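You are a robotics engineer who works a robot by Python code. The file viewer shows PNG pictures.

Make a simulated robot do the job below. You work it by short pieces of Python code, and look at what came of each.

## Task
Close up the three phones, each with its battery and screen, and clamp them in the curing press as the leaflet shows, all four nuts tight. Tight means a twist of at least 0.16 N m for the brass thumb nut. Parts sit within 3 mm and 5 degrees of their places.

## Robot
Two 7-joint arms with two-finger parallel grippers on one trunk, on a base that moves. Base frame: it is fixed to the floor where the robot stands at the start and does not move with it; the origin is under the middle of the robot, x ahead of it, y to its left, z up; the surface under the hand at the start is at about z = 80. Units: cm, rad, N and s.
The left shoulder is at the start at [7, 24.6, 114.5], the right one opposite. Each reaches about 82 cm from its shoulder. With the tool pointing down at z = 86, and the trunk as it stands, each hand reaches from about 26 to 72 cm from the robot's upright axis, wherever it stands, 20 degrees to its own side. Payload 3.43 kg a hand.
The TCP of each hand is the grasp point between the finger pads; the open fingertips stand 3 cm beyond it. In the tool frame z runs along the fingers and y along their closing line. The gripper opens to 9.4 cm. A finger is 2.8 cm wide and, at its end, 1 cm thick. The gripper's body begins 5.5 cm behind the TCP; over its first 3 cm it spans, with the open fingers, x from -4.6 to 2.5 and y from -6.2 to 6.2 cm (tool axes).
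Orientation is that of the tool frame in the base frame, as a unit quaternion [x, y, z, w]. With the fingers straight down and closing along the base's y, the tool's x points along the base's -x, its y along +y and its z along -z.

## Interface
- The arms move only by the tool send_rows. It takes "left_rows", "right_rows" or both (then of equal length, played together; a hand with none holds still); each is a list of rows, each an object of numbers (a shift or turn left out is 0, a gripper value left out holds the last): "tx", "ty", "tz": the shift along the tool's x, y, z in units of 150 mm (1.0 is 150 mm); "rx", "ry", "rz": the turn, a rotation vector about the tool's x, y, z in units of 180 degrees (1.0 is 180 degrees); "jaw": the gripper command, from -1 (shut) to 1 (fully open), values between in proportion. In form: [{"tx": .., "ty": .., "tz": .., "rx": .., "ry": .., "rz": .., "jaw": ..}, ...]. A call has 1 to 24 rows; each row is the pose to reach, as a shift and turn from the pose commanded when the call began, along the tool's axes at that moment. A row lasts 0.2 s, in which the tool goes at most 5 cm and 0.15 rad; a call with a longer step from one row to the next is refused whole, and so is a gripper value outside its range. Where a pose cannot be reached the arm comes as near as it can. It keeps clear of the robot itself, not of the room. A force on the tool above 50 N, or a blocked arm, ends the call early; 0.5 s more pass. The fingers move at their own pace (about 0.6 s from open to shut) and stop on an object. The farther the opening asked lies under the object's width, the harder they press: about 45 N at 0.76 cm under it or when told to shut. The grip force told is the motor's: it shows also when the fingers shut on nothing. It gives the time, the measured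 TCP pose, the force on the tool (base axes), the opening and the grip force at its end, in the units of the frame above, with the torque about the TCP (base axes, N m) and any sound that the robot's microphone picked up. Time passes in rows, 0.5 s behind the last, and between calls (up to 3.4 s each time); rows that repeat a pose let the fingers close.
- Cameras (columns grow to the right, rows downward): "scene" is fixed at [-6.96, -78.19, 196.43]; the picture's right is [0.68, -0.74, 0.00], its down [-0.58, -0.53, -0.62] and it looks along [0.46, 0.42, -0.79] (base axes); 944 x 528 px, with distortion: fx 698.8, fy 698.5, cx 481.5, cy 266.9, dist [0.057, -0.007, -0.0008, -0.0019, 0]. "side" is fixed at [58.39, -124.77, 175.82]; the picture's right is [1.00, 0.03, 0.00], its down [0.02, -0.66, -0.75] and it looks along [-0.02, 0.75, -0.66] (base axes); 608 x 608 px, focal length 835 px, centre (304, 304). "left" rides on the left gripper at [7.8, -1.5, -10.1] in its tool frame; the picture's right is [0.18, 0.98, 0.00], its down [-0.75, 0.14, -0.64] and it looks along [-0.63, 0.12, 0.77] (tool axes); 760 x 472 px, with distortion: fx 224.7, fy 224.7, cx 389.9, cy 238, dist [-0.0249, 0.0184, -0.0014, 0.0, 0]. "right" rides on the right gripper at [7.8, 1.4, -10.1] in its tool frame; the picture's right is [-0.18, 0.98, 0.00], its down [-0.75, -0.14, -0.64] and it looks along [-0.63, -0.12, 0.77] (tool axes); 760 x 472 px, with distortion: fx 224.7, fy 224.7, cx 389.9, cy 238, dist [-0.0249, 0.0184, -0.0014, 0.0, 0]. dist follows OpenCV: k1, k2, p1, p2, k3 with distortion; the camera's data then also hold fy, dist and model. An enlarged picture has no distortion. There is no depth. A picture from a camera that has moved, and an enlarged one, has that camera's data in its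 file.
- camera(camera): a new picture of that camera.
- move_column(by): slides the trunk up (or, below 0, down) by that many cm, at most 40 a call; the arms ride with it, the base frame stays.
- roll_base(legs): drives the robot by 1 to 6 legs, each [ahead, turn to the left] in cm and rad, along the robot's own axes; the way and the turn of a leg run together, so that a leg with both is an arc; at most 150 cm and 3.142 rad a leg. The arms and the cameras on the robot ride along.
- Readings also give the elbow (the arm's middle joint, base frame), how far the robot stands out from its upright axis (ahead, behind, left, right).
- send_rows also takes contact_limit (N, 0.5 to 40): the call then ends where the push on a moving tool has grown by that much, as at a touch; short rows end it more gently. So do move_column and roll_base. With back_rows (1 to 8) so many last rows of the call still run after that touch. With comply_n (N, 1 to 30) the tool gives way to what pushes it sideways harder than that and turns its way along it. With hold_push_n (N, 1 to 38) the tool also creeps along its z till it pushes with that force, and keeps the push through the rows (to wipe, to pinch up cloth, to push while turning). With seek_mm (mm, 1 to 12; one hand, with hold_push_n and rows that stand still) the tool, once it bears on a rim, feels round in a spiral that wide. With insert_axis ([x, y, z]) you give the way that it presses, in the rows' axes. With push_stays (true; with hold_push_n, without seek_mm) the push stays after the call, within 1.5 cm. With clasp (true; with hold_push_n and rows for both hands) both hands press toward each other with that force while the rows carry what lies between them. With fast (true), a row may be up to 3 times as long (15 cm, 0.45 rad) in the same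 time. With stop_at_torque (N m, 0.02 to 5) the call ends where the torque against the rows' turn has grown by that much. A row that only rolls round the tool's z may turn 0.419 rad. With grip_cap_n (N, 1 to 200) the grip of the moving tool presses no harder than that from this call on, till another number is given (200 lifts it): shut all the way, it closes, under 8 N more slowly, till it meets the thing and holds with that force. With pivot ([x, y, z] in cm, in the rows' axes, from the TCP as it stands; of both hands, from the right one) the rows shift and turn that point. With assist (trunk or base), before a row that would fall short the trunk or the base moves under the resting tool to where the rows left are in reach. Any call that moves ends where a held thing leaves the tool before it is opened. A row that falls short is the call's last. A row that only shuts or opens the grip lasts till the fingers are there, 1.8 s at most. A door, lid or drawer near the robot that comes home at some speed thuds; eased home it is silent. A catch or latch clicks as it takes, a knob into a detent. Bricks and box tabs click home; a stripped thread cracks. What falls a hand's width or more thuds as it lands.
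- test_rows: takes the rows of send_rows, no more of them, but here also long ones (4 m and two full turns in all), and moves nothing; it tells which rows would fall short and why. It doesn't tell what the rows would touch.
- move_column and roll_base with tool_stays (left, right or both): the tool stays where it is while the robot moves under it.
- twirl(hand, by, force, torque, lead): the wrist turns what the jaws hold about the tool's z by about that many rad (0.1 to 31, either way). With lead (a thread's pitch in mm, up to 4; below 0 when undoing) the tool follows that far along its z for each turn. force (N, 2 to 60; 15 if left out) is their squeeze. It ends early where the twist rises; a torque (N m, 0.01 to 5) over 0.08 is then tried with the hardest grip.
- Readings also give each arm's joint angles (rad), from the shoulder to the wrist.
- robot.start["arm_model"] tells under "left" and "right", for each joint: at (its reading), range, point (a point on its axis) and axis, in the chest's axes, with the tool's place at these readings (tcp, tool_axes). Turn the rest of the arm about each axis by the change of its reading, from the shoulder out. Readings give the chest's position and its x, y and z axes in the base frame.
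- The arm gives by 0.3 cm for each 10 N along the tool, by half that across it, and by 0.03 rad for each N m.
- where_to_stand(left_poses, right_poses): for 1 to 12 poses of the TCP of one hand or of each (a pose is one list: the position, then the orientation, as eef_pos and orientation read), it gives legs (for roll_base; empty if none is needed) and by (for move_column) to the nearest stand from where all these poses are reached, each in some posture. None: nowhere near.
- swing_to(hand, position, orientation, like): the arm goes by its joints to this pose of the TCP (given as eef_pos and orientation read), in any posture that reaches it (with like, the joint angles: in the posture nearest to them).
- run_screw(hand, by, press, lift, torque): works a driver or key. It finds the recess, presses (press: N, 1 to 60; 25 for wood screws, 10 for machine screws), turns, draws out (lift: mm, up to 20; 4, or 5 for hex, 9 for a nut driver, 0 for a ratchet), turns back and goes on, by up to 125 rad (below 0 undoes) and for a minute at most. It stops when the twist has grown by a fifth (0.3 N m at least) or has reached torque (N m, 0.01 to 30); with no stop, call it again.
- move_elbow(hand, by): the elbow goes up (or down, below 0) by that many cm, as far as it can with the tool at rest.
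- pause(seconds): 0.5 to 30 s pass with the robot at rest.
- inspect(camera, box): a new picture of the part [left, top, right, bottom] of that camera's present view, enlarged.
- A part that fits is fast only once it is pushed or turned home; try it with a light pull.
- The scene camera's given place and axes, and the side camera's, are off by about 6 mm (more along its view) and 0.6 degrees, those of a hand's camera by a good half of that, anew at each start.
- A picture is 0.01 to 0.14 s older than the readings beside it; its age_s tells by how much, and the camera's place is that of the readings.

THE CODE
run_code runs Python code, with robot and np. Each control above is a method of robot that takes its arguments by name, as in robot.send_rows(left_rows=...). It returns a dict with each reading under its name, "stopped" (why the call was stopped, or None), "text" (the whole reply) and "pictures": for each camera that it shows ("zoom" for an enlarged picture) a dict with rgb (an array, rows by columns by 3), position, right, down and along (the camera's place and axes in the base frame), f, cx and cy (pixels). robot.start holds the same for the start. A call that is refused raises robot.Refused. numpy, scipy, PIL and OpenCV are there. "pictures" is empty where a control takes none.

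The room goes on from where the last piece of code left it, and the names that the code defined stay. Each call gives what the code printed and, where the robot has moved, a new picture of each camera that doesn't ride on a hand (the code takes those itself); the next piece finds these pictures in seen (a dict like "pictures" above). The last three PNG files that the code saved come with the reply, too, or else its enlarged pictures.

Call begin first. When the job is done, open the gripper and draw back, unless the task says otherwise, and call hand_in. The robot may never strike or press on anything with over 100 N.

Request:
begin()

```text
The code runs in /workdir/runs/start0.
time_s: 0.0
left_eef_pos: [35.12, 7.17, 116.04]
left_orientation: [-0.001, 1.0, 0.0, 0.0]
left_wrist_force: [0.0, 0.7, -0.2]
left_moment: [0.0, 0.03, -0.02]
left_gripper_width: 9.39
left_gripper_force: 0.1
left_joint angles: [2.459, 0.602, 1.312, 1.993, 1.735, 1.88, -2.457]
left_elbow: [23.79, 38.76, 133.89]
right_eef_pos: [34.19, -32.15, 114.41]
right_orientation: [0.0, 1.0, 0.0, 0.0]
right_wrist_force: [-0.8, -0.2, 0.0]
right_moment: [0.02, -0.04, -0.02]
right_gripper_width: 9.4
right_gripper_force: 0.0
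right_joint angles: [2.96, 1.381, 0.749, 2.192, -0.134, -2.431, 1.728]
right_elbow: [10.45, -52.81, 120.97]
trunk travel left (down, up): [-72.5, 11.5]
robot x, y, heading: [0.06, 0.15, 0.001]
stands out: [41.1, 27.2, 45.4, 60.0]
chest position: [-0.04, -0.02, 114.46]
chest axes: [[1.0, 0.0, -0.0001], [0.0, 1.0, 0.0001], [0.0001, -0.0001, 1.0]]
at 0 s; pictures: scene, side
```

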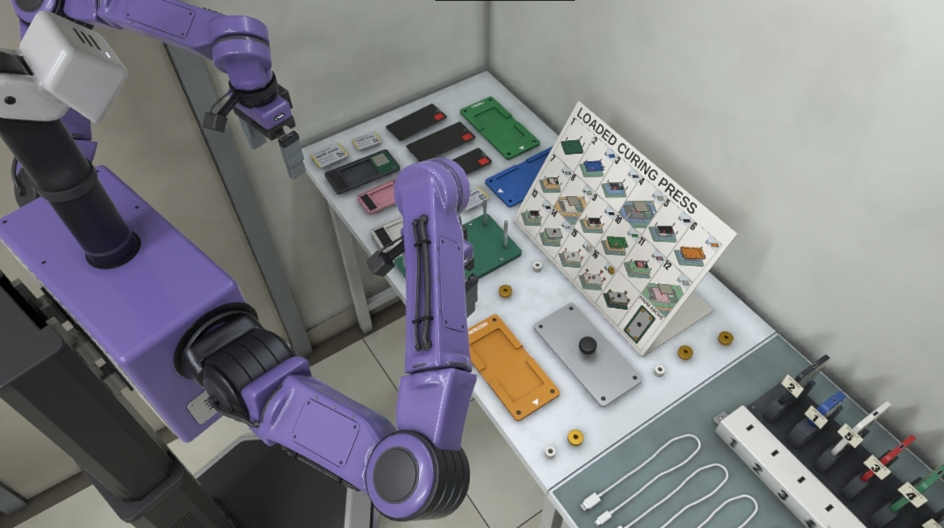

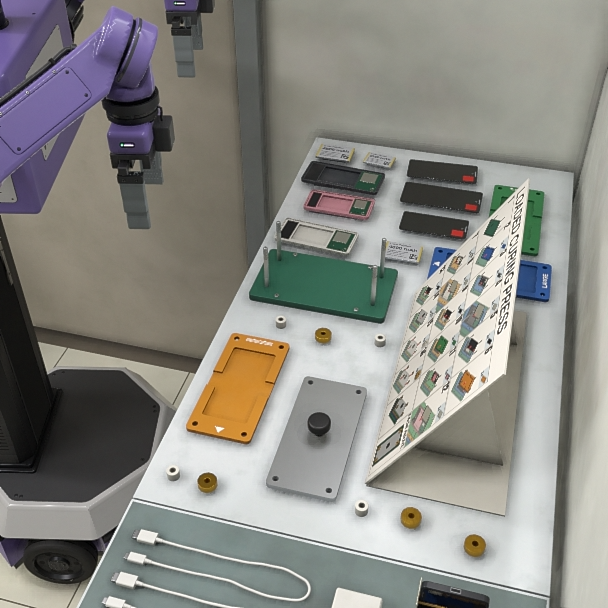

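```python
from PIL import Image
import cv2, json
def save(p,name):
    Image.fromarray(p['rgb']).save(name)
r=robot.inspect(camera='scene',box=[505,90,745,360])
print(r['text'])
p=r['pictures']['zoom']; print({k:v for k,v in p.items() if k!='rgb'}, p['rgb'].shape)
save(p,'leaf.png')
for c in ['left','right']:
    r=robot.camera(camera=c); print(r['text']); p=r['pictures'][c]; print({k:v for k,v in p.items() if k!='rgb'}); save(p,c+'.png')
print(robot.start.keys()); print(robot.start['arm_model'])
```

```text
1.94 times; it has an f, cx and cy of its own
{'position': array([ -6.96, -78.19, 196.43]), 'right': array([ 0.6759, -0.737 ,  0.    ]), 'down': array([-0.579 , -0.5309, -0.6188]), 'along': array([ 0.4561,  0.4182, -0.7855]), 'f': 1357.3, 'cx': 194.8, 'cy': 342.2, 'age_s': 0.053} (523, 944, 3)
taken
{'position': array([ 27.32,   5.66, 126.1 ]), 'right': array([-1.846e-01,  9.828e-01, -4.000e-04]), 'down': array([0.755 , 0.1421, 0.6402]), 'along': array([ 0.6292,  0.118 , -0.7682]), 'f': 224.7, 'cx': 389.9, 'cy': 238.0, 'fy': 224.7, 'dist': array([-0.0249,  0.0184, -0.0014,  0.    ,  0.    ]), 'model': 'radial', 'age_s': 0.039}
taken
{'position': array([ 26.54, -30.88, 124.56]), 'right': array([0.1835, 0.983 , 0.0026]), 'down': array([ 0.7533, -0.1423,  0.642 ]), 'along': array([ 0.6315, -0.1158, -0.7667]), 'f': 224.7, 'cx': 389.9, 'cy': 238.0, 'fy': 224.7, 'dist': array([-0.0249,  0.0184, -0.0014,  0.    ,  0.    ]), 'model': 'radial', 'age_s': 0.024}
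dict_keys(['stopped', 'text', 'time_s', 'left_eef_pos', 'left_orientation', 'left_wrist_force', 'left_moment', 'left_gripper_width', 'left_gripper_force', 'left_joint angles', 'left_elbow', 'right_eef_pos', 'right_orientation', 'right_wrist_force', 'right_moment', 'right_gripper_width', 'right_gripper_force', 'right_joint angles', 'right_elbow', 'trunk travel left (down, up)', 'robot x, y, heading', 'stands out', 'chest position', 'chest axes', 'pictures', 'arm_model'])
{'left': {'at': [2.45969, 0.60179, 1.31319, 1.99386, 1.73468, 1.88024, -2.45707], 'range': [[-1.15192, 2.96706], [-0.40143, 2.56563], [-2.56563, 2.56563], [0.03491, 2.51327], [-2.86234, 2.86234], [-2.86234, 2.86234], [-3.00197, 3.00197]], 'point': [[6.99, 17.72, 0.01], [6.99, 24.64, 0.0], [11.5, 29.56, 5.56], [23.64, 38.67, 19.32], [28.72, 28.96, 21.14], [35.13, 7.15, 20.65], [35.13, 7.15, 15.15]], 'axis': [[0.0, -1.0, 0.0001], [-0.7764, 0.0001, 0.6302], [-0.5195, -0.5662, -0.64], [0.6599, 0.21, -0.7214], [-0.2818, 0.9592, 0.0215], [0.5474, 0.671, 0.5002], [-0.0003, 0.0003, 1.0]], 'slides': [False, False, False, False, False, False, False], 'tcp': [35.14, 7.14, 1.65], 'tool_axes': [[-1.0, 0.0, -0.0003], [0.0, 1.0, -0.0003], [0.0003, -0.0003, -1.0]]}, 'right': {'at': [2.96008, 1.38125, 0.74962, 2.19283, -0.13439, -2.43194, 1.727], 'range': [[-1.15192, 2.96706], [-0.40143, 2.56563], [-2.56563, 2.56563], [0.03491, 2.51327], [-2.86234, 2.86234], [-2.86234, 2.86234], [-3.00197, 3.00197]], 'point': [[6.99, -17.69, 0.01], [6.99, -24.62, 0.01], [7.28, -33.15, 1.62], [10.47, -52.67, 6.94], [19.1, -47.57, 11.71], [34.19, -32.19, 18.98], [34.2, -32.19, 13.48]], 'axis': [[0.0, -1.0, 0.0001], [0.9836, 0.0, -0.1804], [0.034, -0.9821, 0.1854], [-0.5404, 0.138, 0.83], [0.6635, 0.6765, 0.3195], [0.8557, 0.136, -0.4994], [0.0009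, 0.0005, -1.0]], 'slides': [False, False, False, False, False, False, False], 'tcp': [34.21, -32.18, -0.02], 'tool_axes': [[-1.0, -0.0012, -0.0009], [-0.0012, 1.0, 0.0005], [0.0009, 0.0005, -1.0]]}}
at 0 s; pictures: leaf.png, left.png, right.png
```

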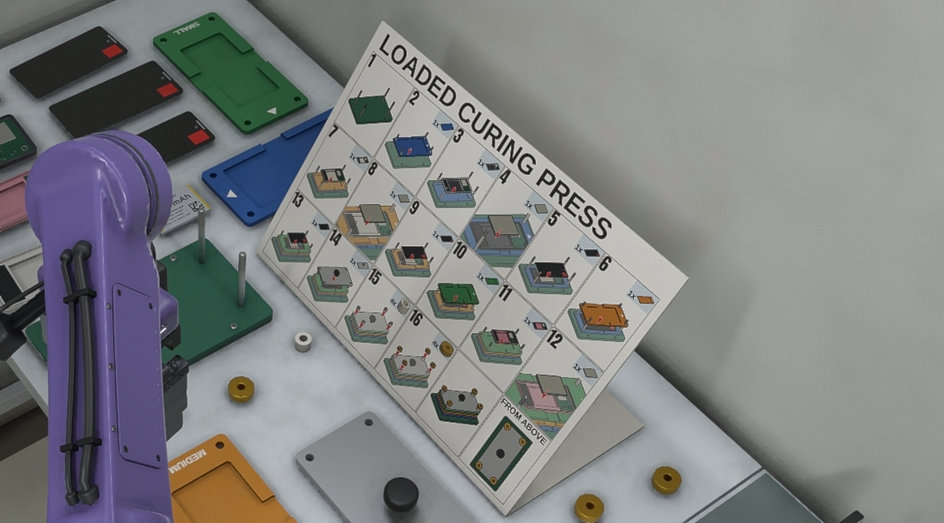

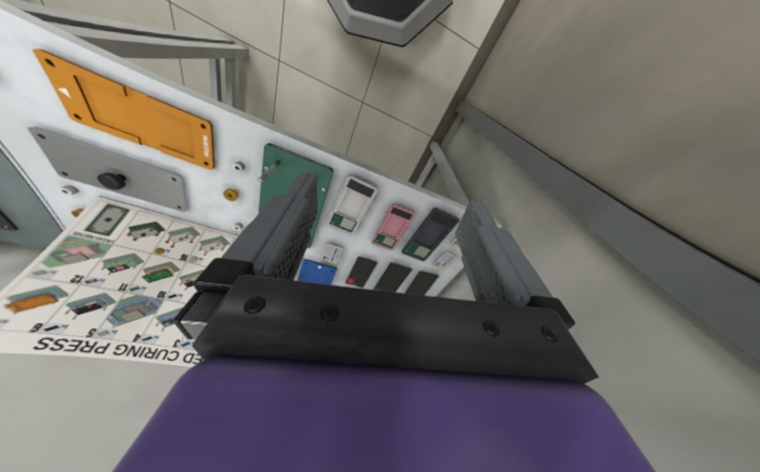

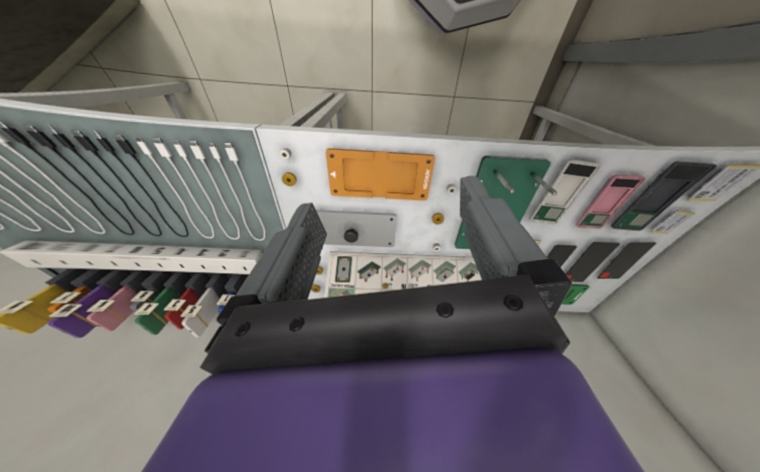

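```python
def zoom(cam,box,name=None):
    r=robot.inspect(camera=cam,box=list(box)); p=r['pictures']['zoom']
    if name: save(p,name)
    return p
def rayp(p,u,v):
    x=(u-p['cx'])/p['f']; y=(v-p['cy'])/p.get('fy',p['f'])
    if 'dist' in p:
        K=np.array([[p['f'],0,p['cx']],[0,p.get('fy',p['f']),p['cy']],[0,0,1.]])
        x,y=cv2.undistortPoints(np.array([[[u,v]]],float),K,np.array(p['dist'],float))[0,0]
    d=x*np.array(p['right'])+y*np.array(p['down'])+np.array(p['along'])
    return np.array(p['position'],float),d
def onz(p,u,v,z):
    o,d=rayp(p,u,v); return o+d*(z-o[2])/d[2]
def proj(p,P):
    P=np.atleast_2d(np.array(P,float))-p['position']
    Q=np.stack([P@p['right'],P@p['down'],P@p['along']],1)
    x=Q[:,0]/Q[:,2]; y=Q[:,1]/Q[:,2]
    if 'dist' in p:
        k1,k2,p1,p2,k3=p['dist']; r2=x*x+y*y; g=1+k1*r2+k2*r2**2+k3*r2**3
        x,y=x*g+2*p1*x*y+p2*(r2+2*x*x), y*g+p1*(r2+2*y*y)+2*p2*x*y
    return np.stack([x*p['f']+p['cx'],y*p.get('fy',p['f'])+p['cy']],1)
def tri(obs):
    A=np.zeros((3,3));b=np.zeros(3)
    for p,u,v in obs:
        o,d=rayp(p,u,v); d=d/np.linalg.norm(d); M=np.eye(3)-np.outer(d,d); A+=M;b+=M@o
    X=np.linalg.solve(A,b); return X
p0=p=robot.inspect(camera='scene',box=[505,90,745,360])['pictures']['zoom']
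sd=robot.start['pictures']['side']; sc=robot.start['pictures']['scene']
cor=[tri([(p0,383,21),(sd,528,179)]),tri([(p0,689,278),(sd,505,374)]),tri([(p0,508,516),(sd,366,482)])]
print(cor)
zoom('scene',[520,125,660,205],'a.png');zoom('scene',[600,180,740,270],'b.png');zoom('scene',[510,185,650,270],'c.png')
```

```text
[array([ 89.39881496, -16.23197603, 106.70582456]), array([ 79.6176294 , -57.43380129, 106.66836497]), array([ 64.93237108, -54.04626138,  81.09659974])]
at 0 s; pictures: a.png, b.png, c.png
```

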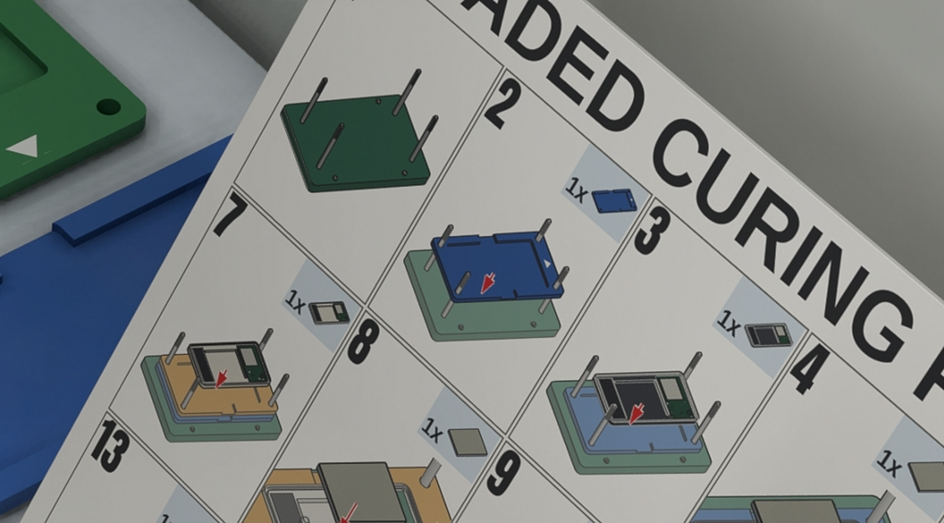

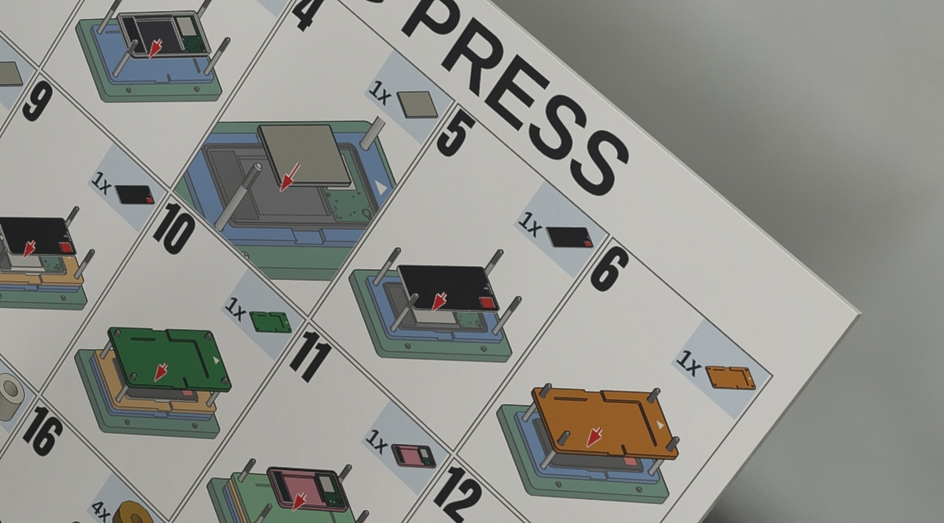

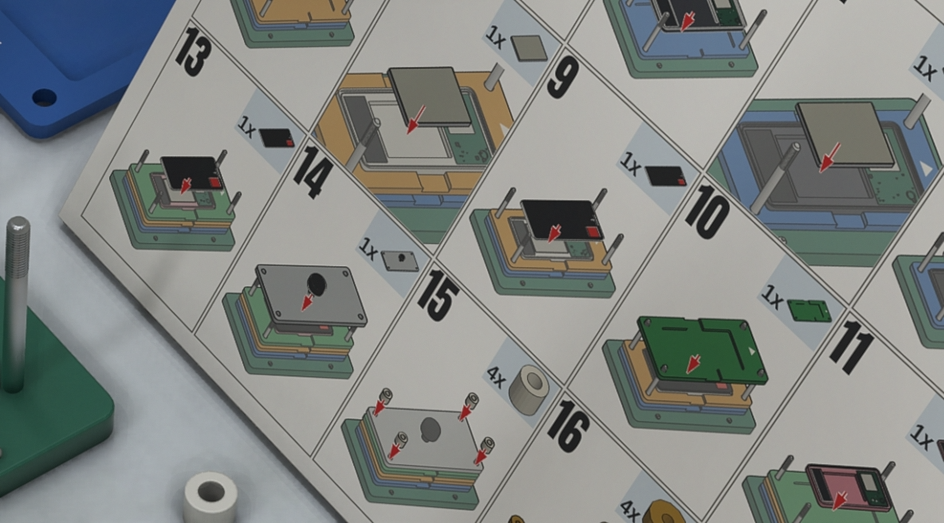

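```python
TL,TR,BR=cor
ex=(TR-TL); ey=(BR-TR); print(np.linalg.norm(ex),np.linalg.norm(ey), ex@ey)
S=60
W=int(np.linalg.norm(ex)*S);H=int(np.linalg.norm(ey)*S)
uu,vv=np.meshgrid(np.arange(W)/W,np.arange(H)/H)
P=TL+uu[...,None]*ex+vv[...,None]*ey
mos=np.zeros((H,W,3),np.uint8); best=np.full((H,W),1e9)
for y in range(95,360,60):
  for x in range(505,720,110):
    p=zoom('scene',[x,y,x+140,y+78])
    q=proj(p,P.reshape(-1,3)).reshape(H,W,2).astype(np.float32)
    h,w=p['rgb'].shape[:2]
    im=cv2.remap(p['rgb'],q[...,0],q[...,1],cv2.INTER_CUBIC)
    d=np.maximum(abs(q[...,0]-w/2)/(w/2),abs(q[...,1]-h/2)/(h/2))
    m=(d<best)&(d<1); mos[m]=im[m]; best[m]=d[m]
Image.fromarray(mos).save('mos.png')
print(mos.shape)
Image.fromarray(mos[150:H*7//10,:W//2+20]).save('m1.png');Image.fromarray(mos[150:H*7//10,W//2-20:]).save('m2.png');Image.fromarray(mos[H*2//3:]).save('m3.png')
```

```text
42.34694084359683 29.682442880487535 5.02431717366275
(1780, 2540, 3)
at 0 s; pictures: m1.png, m2.png
```

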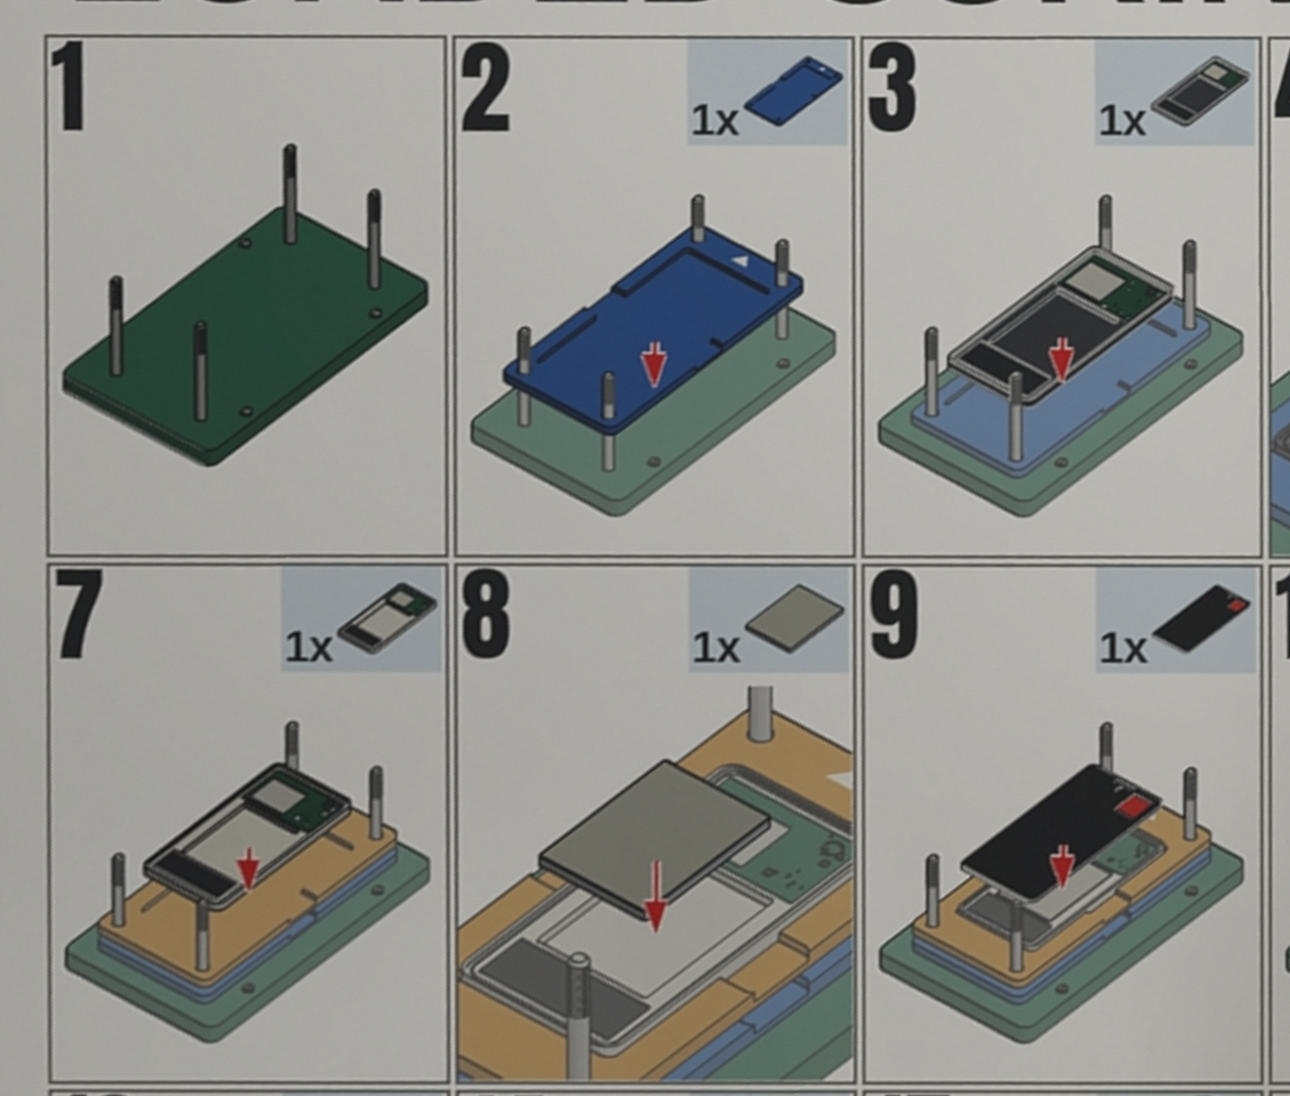

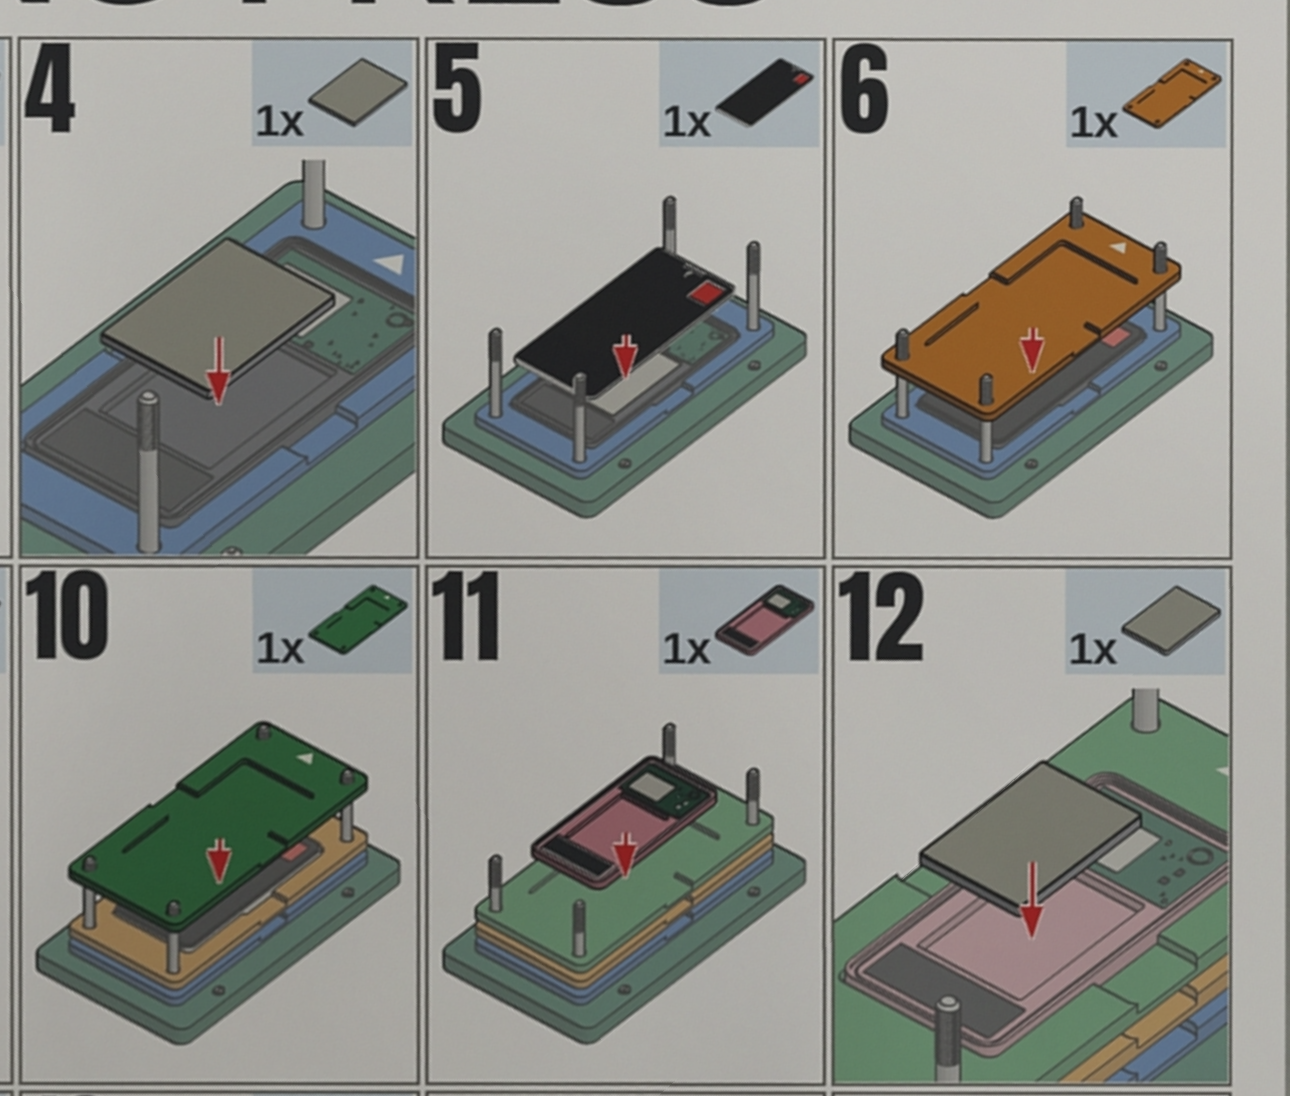

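View /workdir/runs/start0/m3.png

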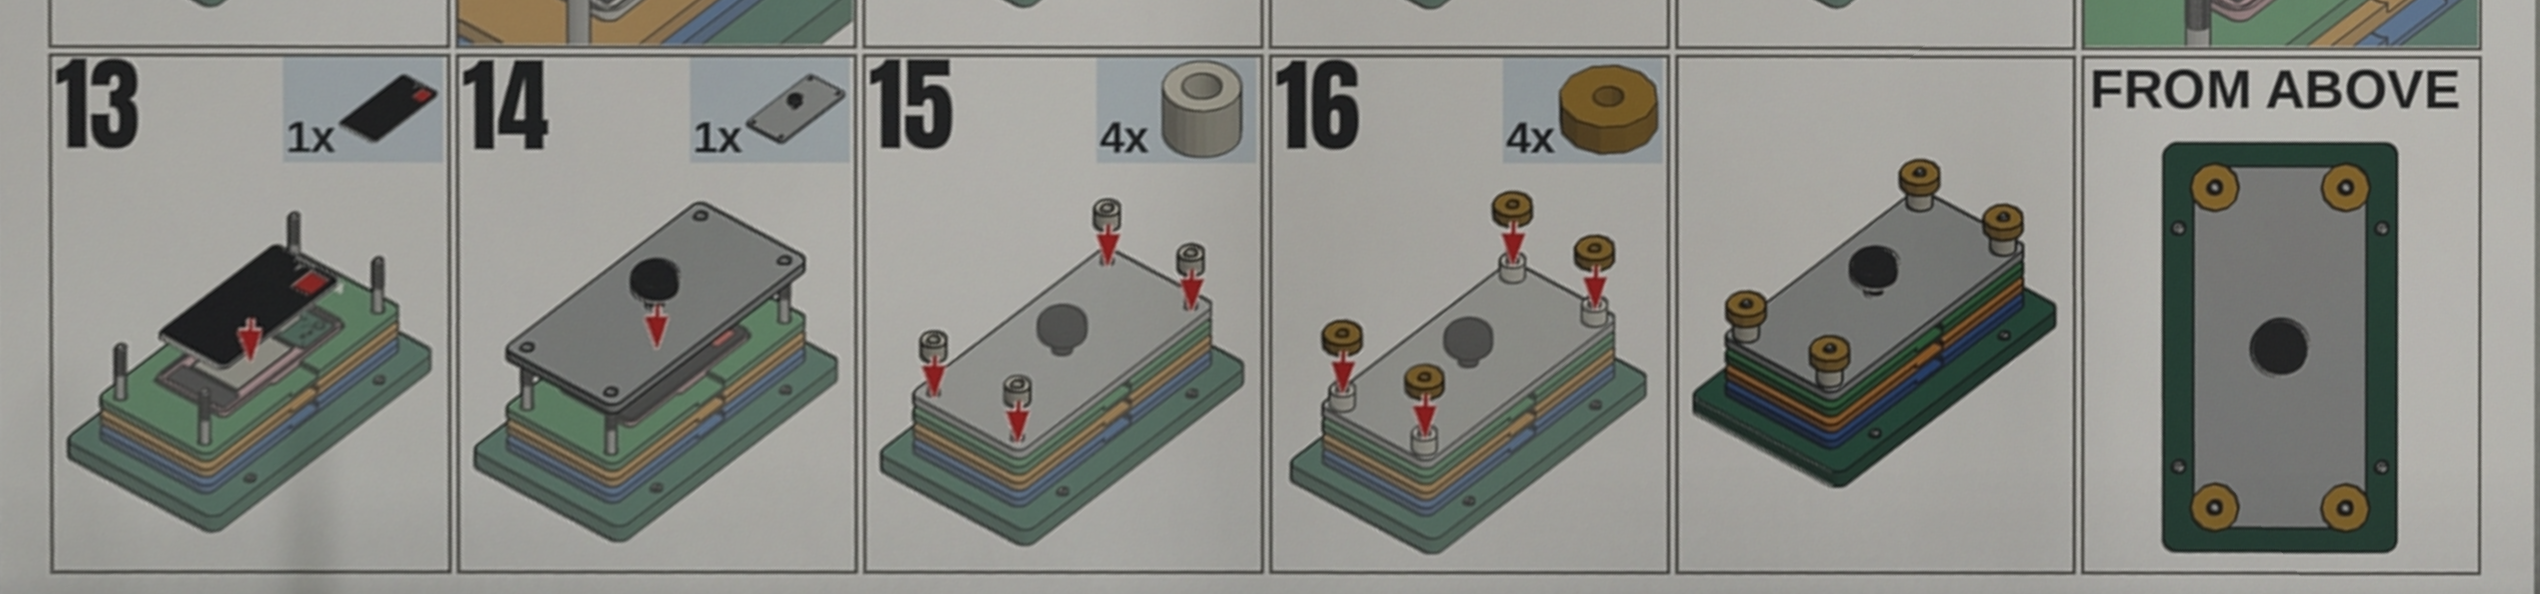

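```python
zoom('side',[290,125,490,285],'a.png');zoom('side',[240,200,420,360],'b.png');zoom('side',[400,140,580,320],'c.png')
```

```text
at 0 s; pictures: a.png, b.png, c.png
```

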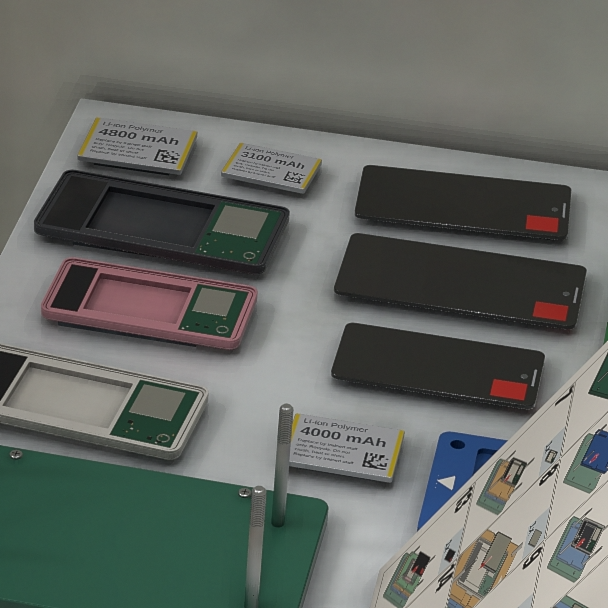

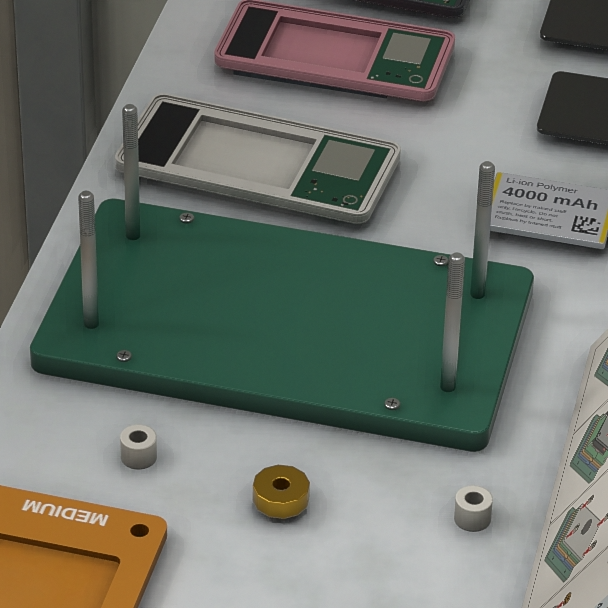

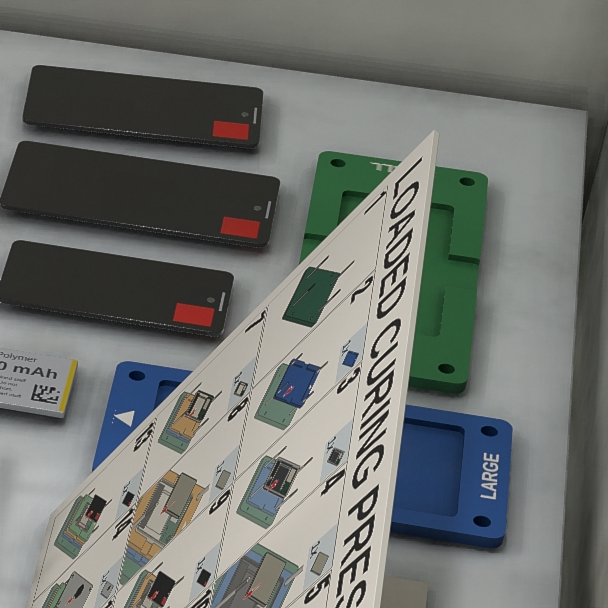

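```python
def ortho(p,x0,x1,y0,y1,z,S=20,grid=5,ret_mask=False):
    # image: up=+x , left=+y
    H=int((x1-x0)*S);W=int((y1-y0)*S)
    yy,xx=np.meshgrid(y1-(np.arange(W)+.5)/S,x1-(np.arange(H)+.5)/S)
    P=np.stack([xx,yy,np.full_like(xx,z)],-1).reshape(-1,3)
    q=proj(p,P).reshape(H,W,2).astype(np.float32)
    im=cv2.remap(p['rgb'],q[...,0],q[...,1],cv2.INTER_CUBIC)
    if ret_mask: return im,q
    return drawgrid(im,x0,x1,y0,y1,S,grid)
def drawgrid(im,x0,x1,y0,y1,S,grid):
    im=im.copy();H,W=im.shape[:2]
    if grid:
        ov=im.copy()
        for x in np.arange(np.ceil(x0/grid)*grid,x1,grid):
            r=int(round((x1-x)*S)); cv2.line(ov,(0,r),(W,r),(0,255,255),1); cv2.putText(im,'%g'%x,(2,r-2),0,0.45,(255,0,0),1);cv2.putText(ov,'%g'%x,(2,r-2),0,0.45,(255,0,0),1)
        for y in np.arange(np.ceil(y0/grid)*grid,y1,grid):
            c=int(round((y1-y)*S)); cv2.line(ov,(c,0),(c,H),(0,255,255),1); cv2.putText(im,'%g'%y,(c+2,12),0,0.45,(255,0,0),1);cv2.putText(ov,'%g'%y,(c+2,12),0,0.45,(255,0,0),1)
        im=cv2.addWeighted(im,.7,ov,.3,0)
    return im
def orthomos(cam,x0,x1,y0,y1,z,S=20,tile=None):
    base=robot.start['pictures'][cam]
    im,q=ortho(base,x0,x1,y0,y1,z,S,ret_mask=True)
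    h,w=base['rgb'].shape[:2]
    u0,u1=max(0,q[...,0].min()),min(w,q[...,0].max());v0,v1=max(0,q[...,1].min()),min(h,q[...,1].max())
    tw,th=tile or ((236,132) if cam=='scene' else (150,150))
    best=np.full(im.shape[:2],1e9)
    for v in np.arange(v0,v1,th*.85):
        for u in np.arange(u0,u1,tw*.85):
            uu=min(u,w-tw);vv=min(v,h-th)
            p=zoom(cam,[int(uu),int(vv),int(uu+tw),int(vv+th)])
            i2,q2=ortho(p,x0,x1,y0,y1,z,S,ret_mask=True); hh,ww=p['rgb'].shape[:2]
            d=np.maximum(abs(q2[...,0]-ww/2)/(ww/2),abs(q2[...,1]-hh/2)/(hh/2))
            m=(d<best)&(d<.995); im[m]=i2[m]; best[m]=d[m]
    return im
for cam in ['side','scene']:
    im=orthomos(cam,25,115,-75,45,80.5,12)
    Image.fromarray(drawgrid(im,25,115,-75,45,12,5)).save(cam+'_o.png')
```

```text
at 0 s; pictures: side_o.png, scene_o.png
```

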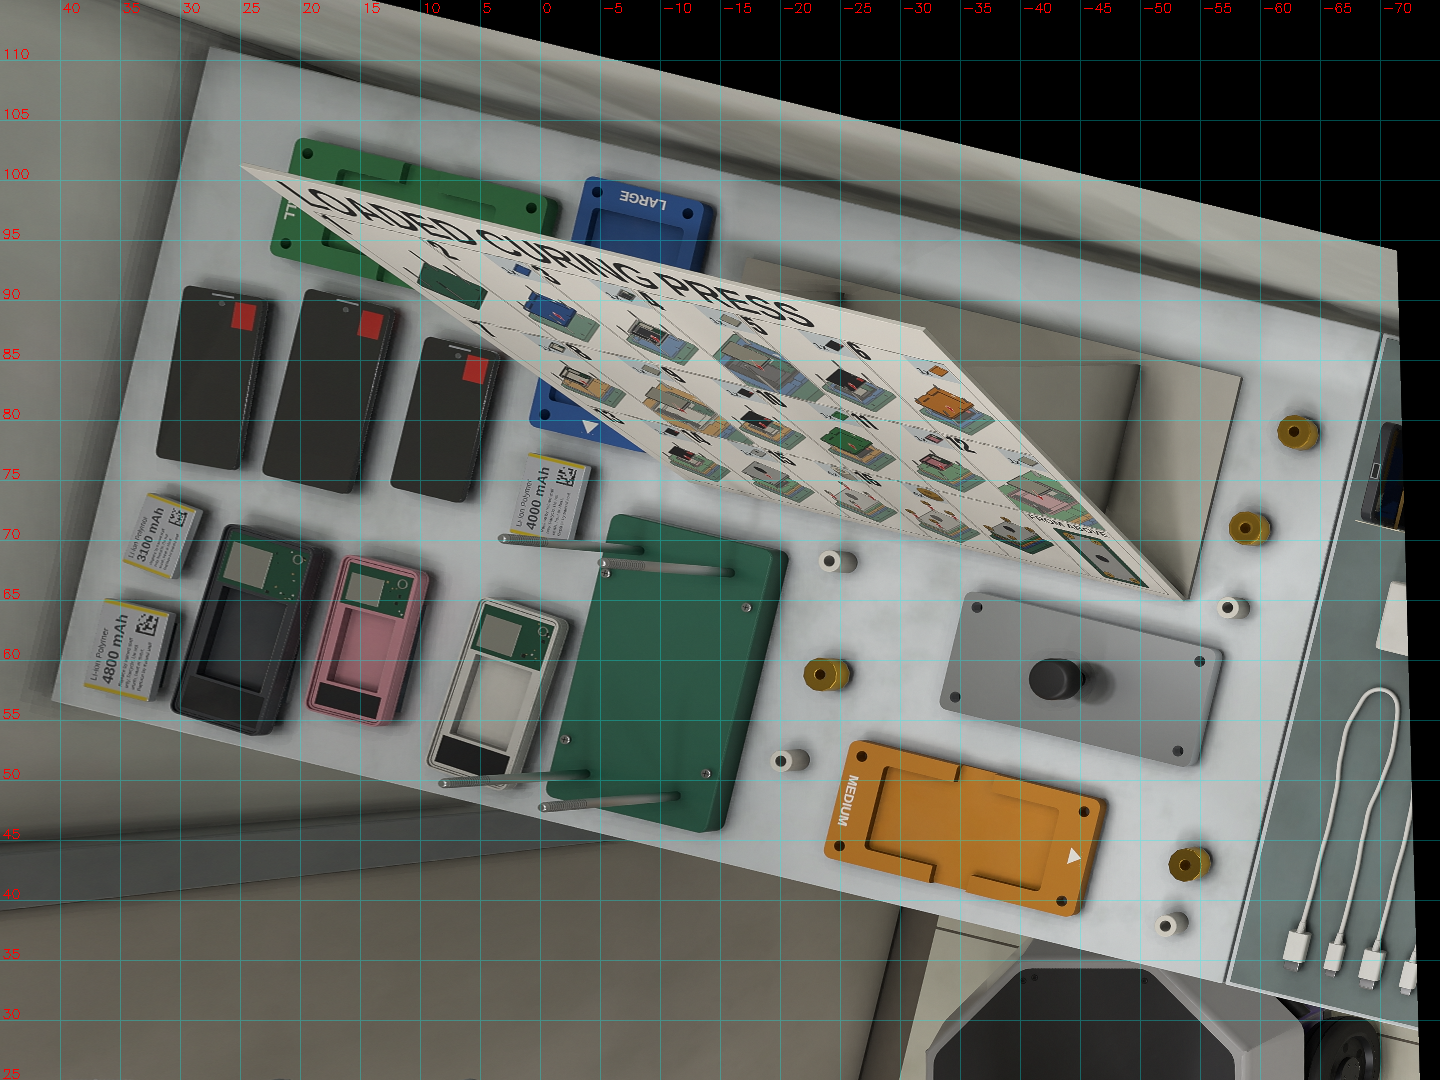

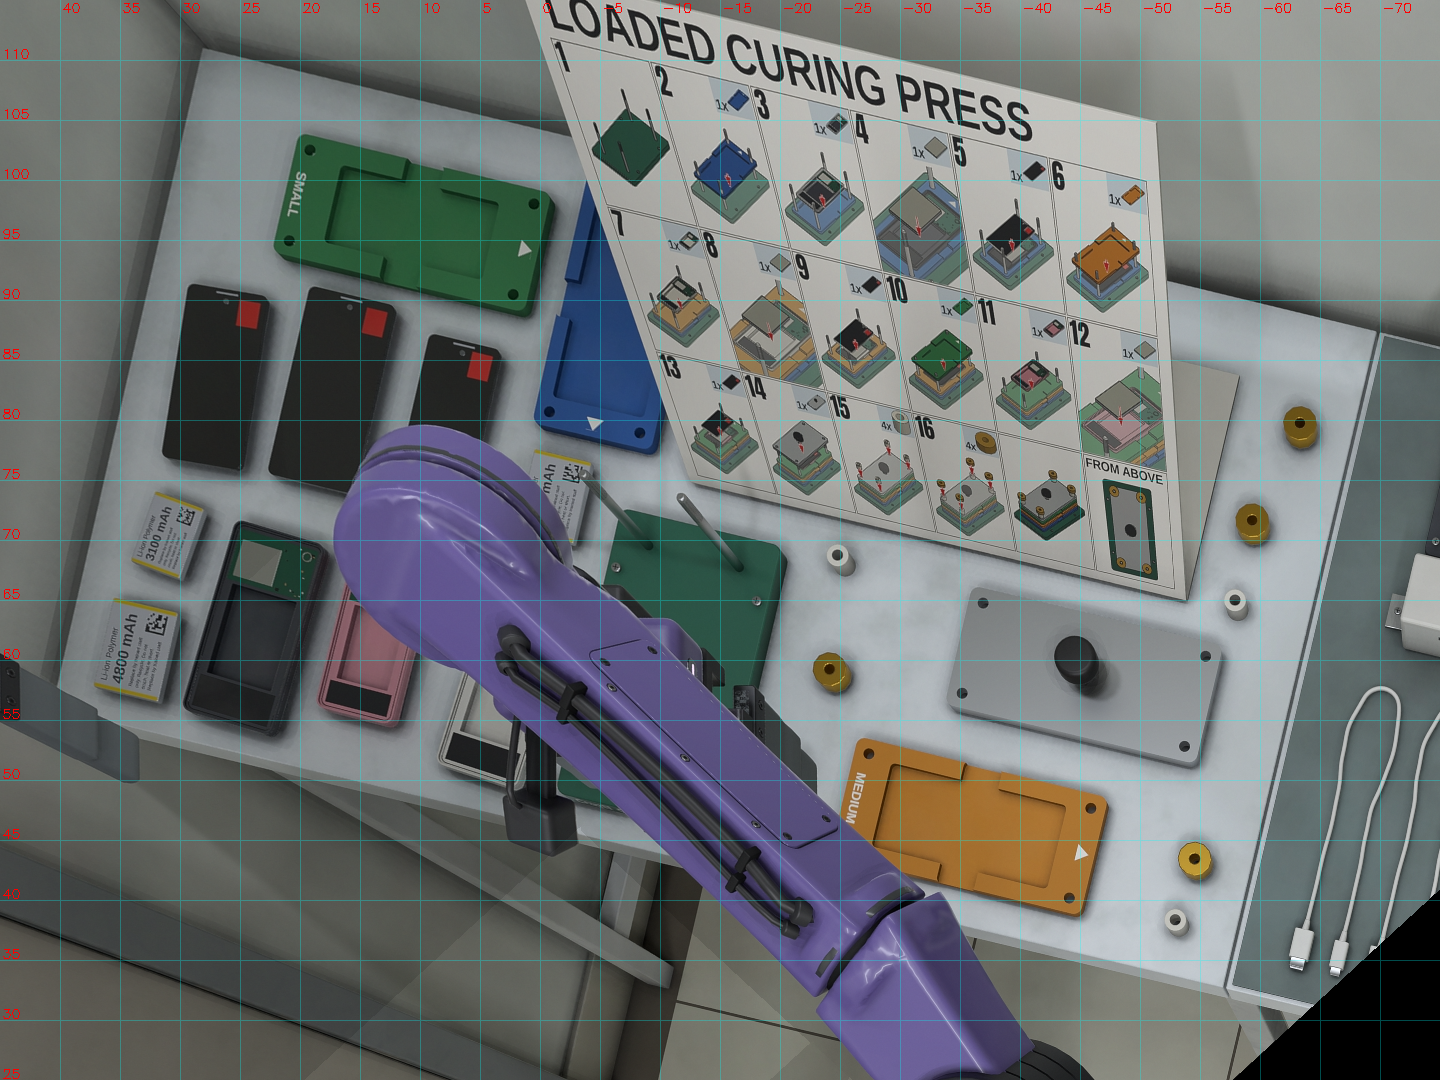

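```python
pa=zoom('side',[178,325,300,447],'a.png');pb=zoom('scene',[430,305,640,425],'b.png');pc=zoom('right',[310,125,460,218],'c.png')
```

```text
at 0 s; pictures: a.png, b.png, c.png
```

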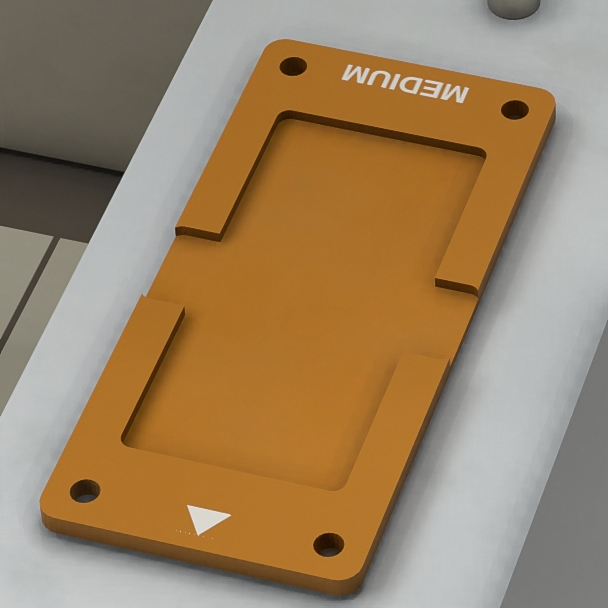

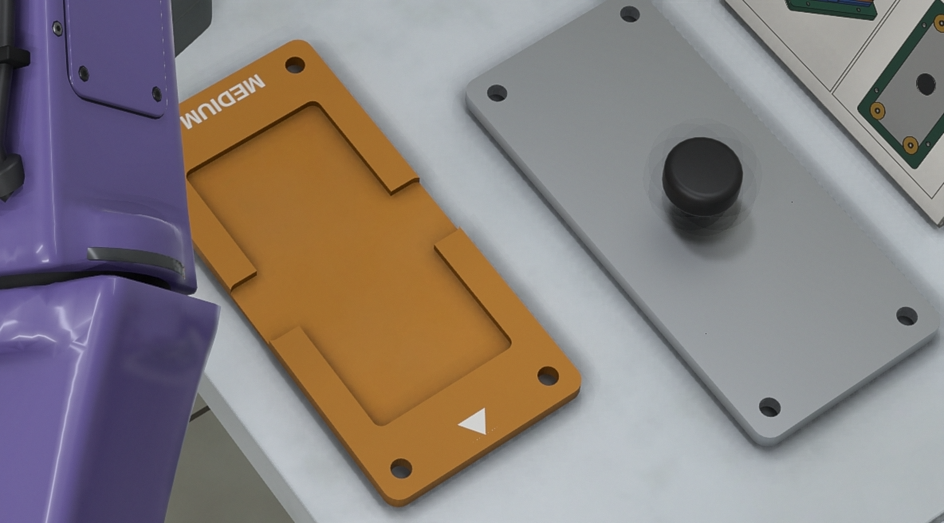

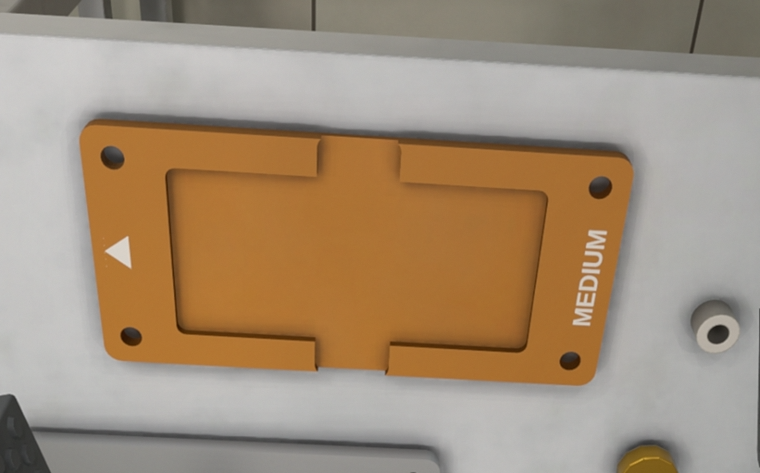

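```python
import time
h1=tri([(pa,515,110),(pb,295,65),(pc,570,360)]);h2=tri([(pa,329,544),(pb,548,376),(pc,131,336)]);h3=tri([(pa,85,491),(pb,401,468),(pc,112,157)])
print(h1,h2,h3,np.linalg.norm(h1-h2),np.linalg.norm(h2-h3))
for z in [81.0]:
    for nm,pts in dict(w=[(176,227),(478,289)],w2=[(141,294),(450,358)],notch=[(478,289),(450,358)],pock=[(221,234),(436,279)]).items():
        print(nm,np.linalg.norm(onz(pa,*pts[0],z)-onz(pa,*pts[1],z)))
zoom('side',[0,250,300,608],'a.png');zoom('scene',[0,100,620,528],'b.png');zoom('right',[220,0,760,200],'c.png')
```

```text
[ 51.8323232  -27.99294381  81.43112974] [ 47.27514274 -46.23426952  81.42654701] [ 39.90113046 -44.41518179  81.43538739] 18.801964748724213 7.595078373041062
w 10.010201764710198
w2 10.079312384590137
notch 3.001542173204872
pock 7.1407451897276255
at 0 s; pictures: a.png, b.png, c.png
```

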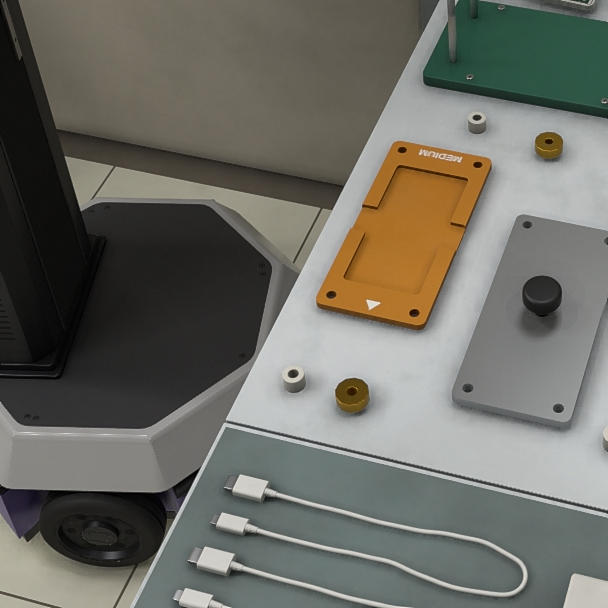

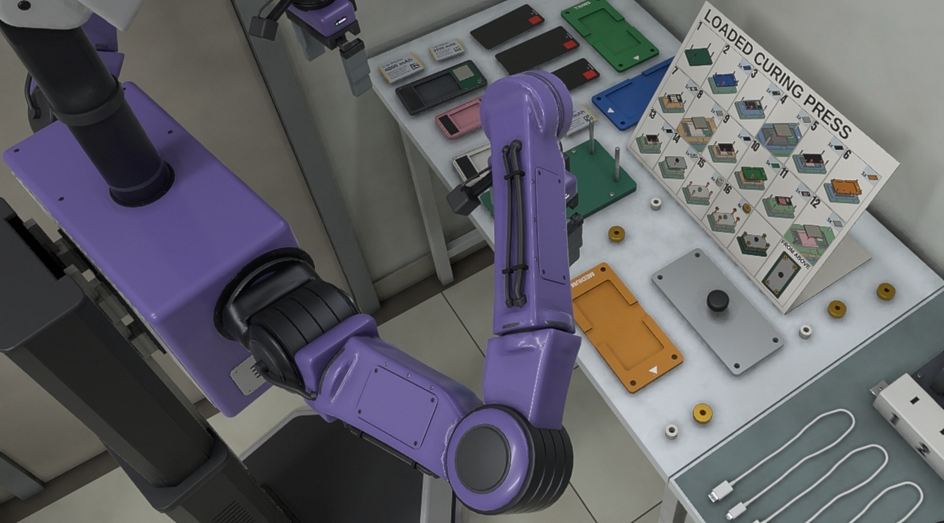

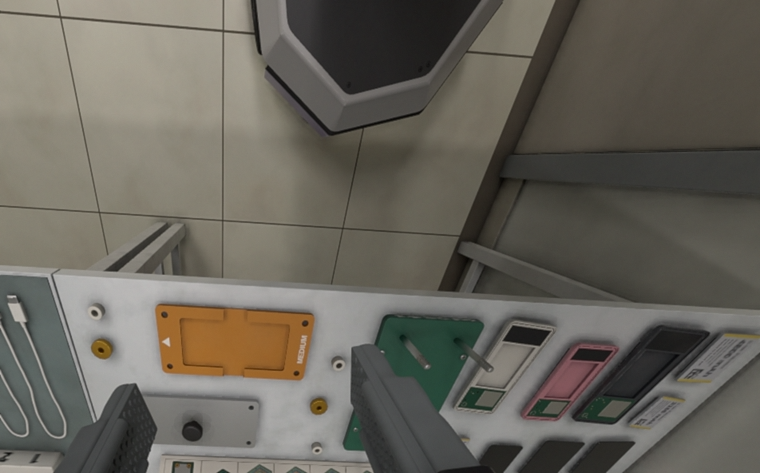

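```python
from scipy.spatial.transform import Rotation as Rot, Slerp
TH=np.radians(-13.5)
RT=Rot.from_euler('z',TH).as_matrix()   # table->base
def T(p): return RT.T@np.array(p,float)
def B(p): return RT@np.array(p,float)
last=robot.start
def upd(r):
    global last
    if 'left_eef_pos' in r: last=r
    return r
def pose(h,r=None):
    r=r or last
    return T(r[h+'_eef_pos']), RT.T@Rot.from_quat(r[h+'_orientation']).as_matrix()
def Rdown(yaw):
    a=np.radians(yaw);c,s=np.cos(a),np.sin(a)
    return np.array([[-c,-s,0],[-s,c,0],[0,0,-1.]])
def yawof(R): return np.degrees(np.arctan2(-R[1,0],-R[0,0]))
def st(h,r=None):
    r=r or last; p,R=pose(h,r)
    print(h,'t%.0f'%r['time_s'],'p',p.round(2),'yaw %.2f'%yawof(R),'ztilt',np.degrees(R[:2,2]).round(2),'F',T(r[h+'_wrist_force']).round(1),'M',T(r[h+'_moment']).round(2),'w',r[h+'_gripper_width'],'g',r[h+'_gripper_force'],'elb',T(r[h+'_elbow']).round(0),'q',np.round(r[h+'_joint angles'],2),'STOP:'+str(r['stopped']) if r['stopped'] else '')
def rb():
    x,y,hd=last['robot x, y, heading']; print('robot',T([x,y,0])[:2].round(2),'hd %.1f'%np.degrees(hd-TH),'chest z',last['chest position'][2],last['stands out'])
def tp(p):
    q=dict(p)
    for k in ['position','right','down','along']: q[k]=T(p[k])
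    return q
np.set_printoptions(suppress=True,linewidth=200)
r=robot.camera(camera='left'); print(r.keys())
r=upd(robot.roll_base(legs=[[0,np.radians(-13.5-40)],[16,0],[0,np.radians(40)]])); print(r['text']); rb(); st('left'); st('right')
```

```text
dict_keys(['stopped', 'text', 'taken', 'pictures'])
time_s: 5.9
left_eef_pos: [45.3, -14.28, 116.07]
left_orientation: [0.119, 0.993, 0.0, 0.0]
left_wrist_force: [0.8, 0.4, 0.1]
left_moment: [0.02, -0.02, -0.01]
left_gripper_width: 9.39
left_gripper_force: 0.0
left_joint angles: [2.459, 0.6, 1.314, 1.993, 1.735, 1.88, -2.456]
left_elbow: [41.52, 19.1, 133.96]
right_eef_pos: [35.23, -52.17, 114.46]
right_orientation: [0.118, 0.993, 0.001, 0.0]
right_wrist_force: [0.0, 0.1, -0.1]
right_moment: [-0.02, -0.03, -0.01]
right_gripper_width: 9.4
right_gripper_force: 0.1
right_joint angles: [2.962, 1.382, 0.747, 2.194, -0.134, -2.431, 1.726]
right_elbow: [7.11, -66.61, 121.46]
trunk travel left (down, up): [-72.5, 11.5]
robot x, y, heading: [9.54, -13.1, -0.237]
stands out: [41.1, 27.2, 45.4, 60.0]
chest position: [9.37, -12.89, 114.5]
chest axes: [[0.9719, -0.2352, -0.0001], [0.2352, 0.9719, 0.0006], [0.0, -0.0006, 1.0]]
robot [ 12.33 -10.51] hd -0.1 chest z 114.5 [41.1, 27.2, 45.4, 60.0]
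left t6 p [ 47.38  -3.31 116.07] yaw -0.17 ztilt [0. 0.] F [0.7 0.6 0.1] M [ 0.02 -0.01 -0.01] w 9.39 g 0.0 elb [ 36.  28. 134.] q [ 2.46  0.6   1.31  1.99  1.74  1.88 -2.46] 
right t6 p [ 46.44 -42.5  114.46] yaw -0.05 ztilt [-0.01  0.11] F [-0.   0.1 -0.1] M [-0.01 -0.03 -0.01] w 9.4 g 0.1 elb [ 22. -63. 121.] q [ 2.96  1.38  0.75  2.19 -0.13 -2.43  1.73]
at 6 s; pictures: scene, side
```

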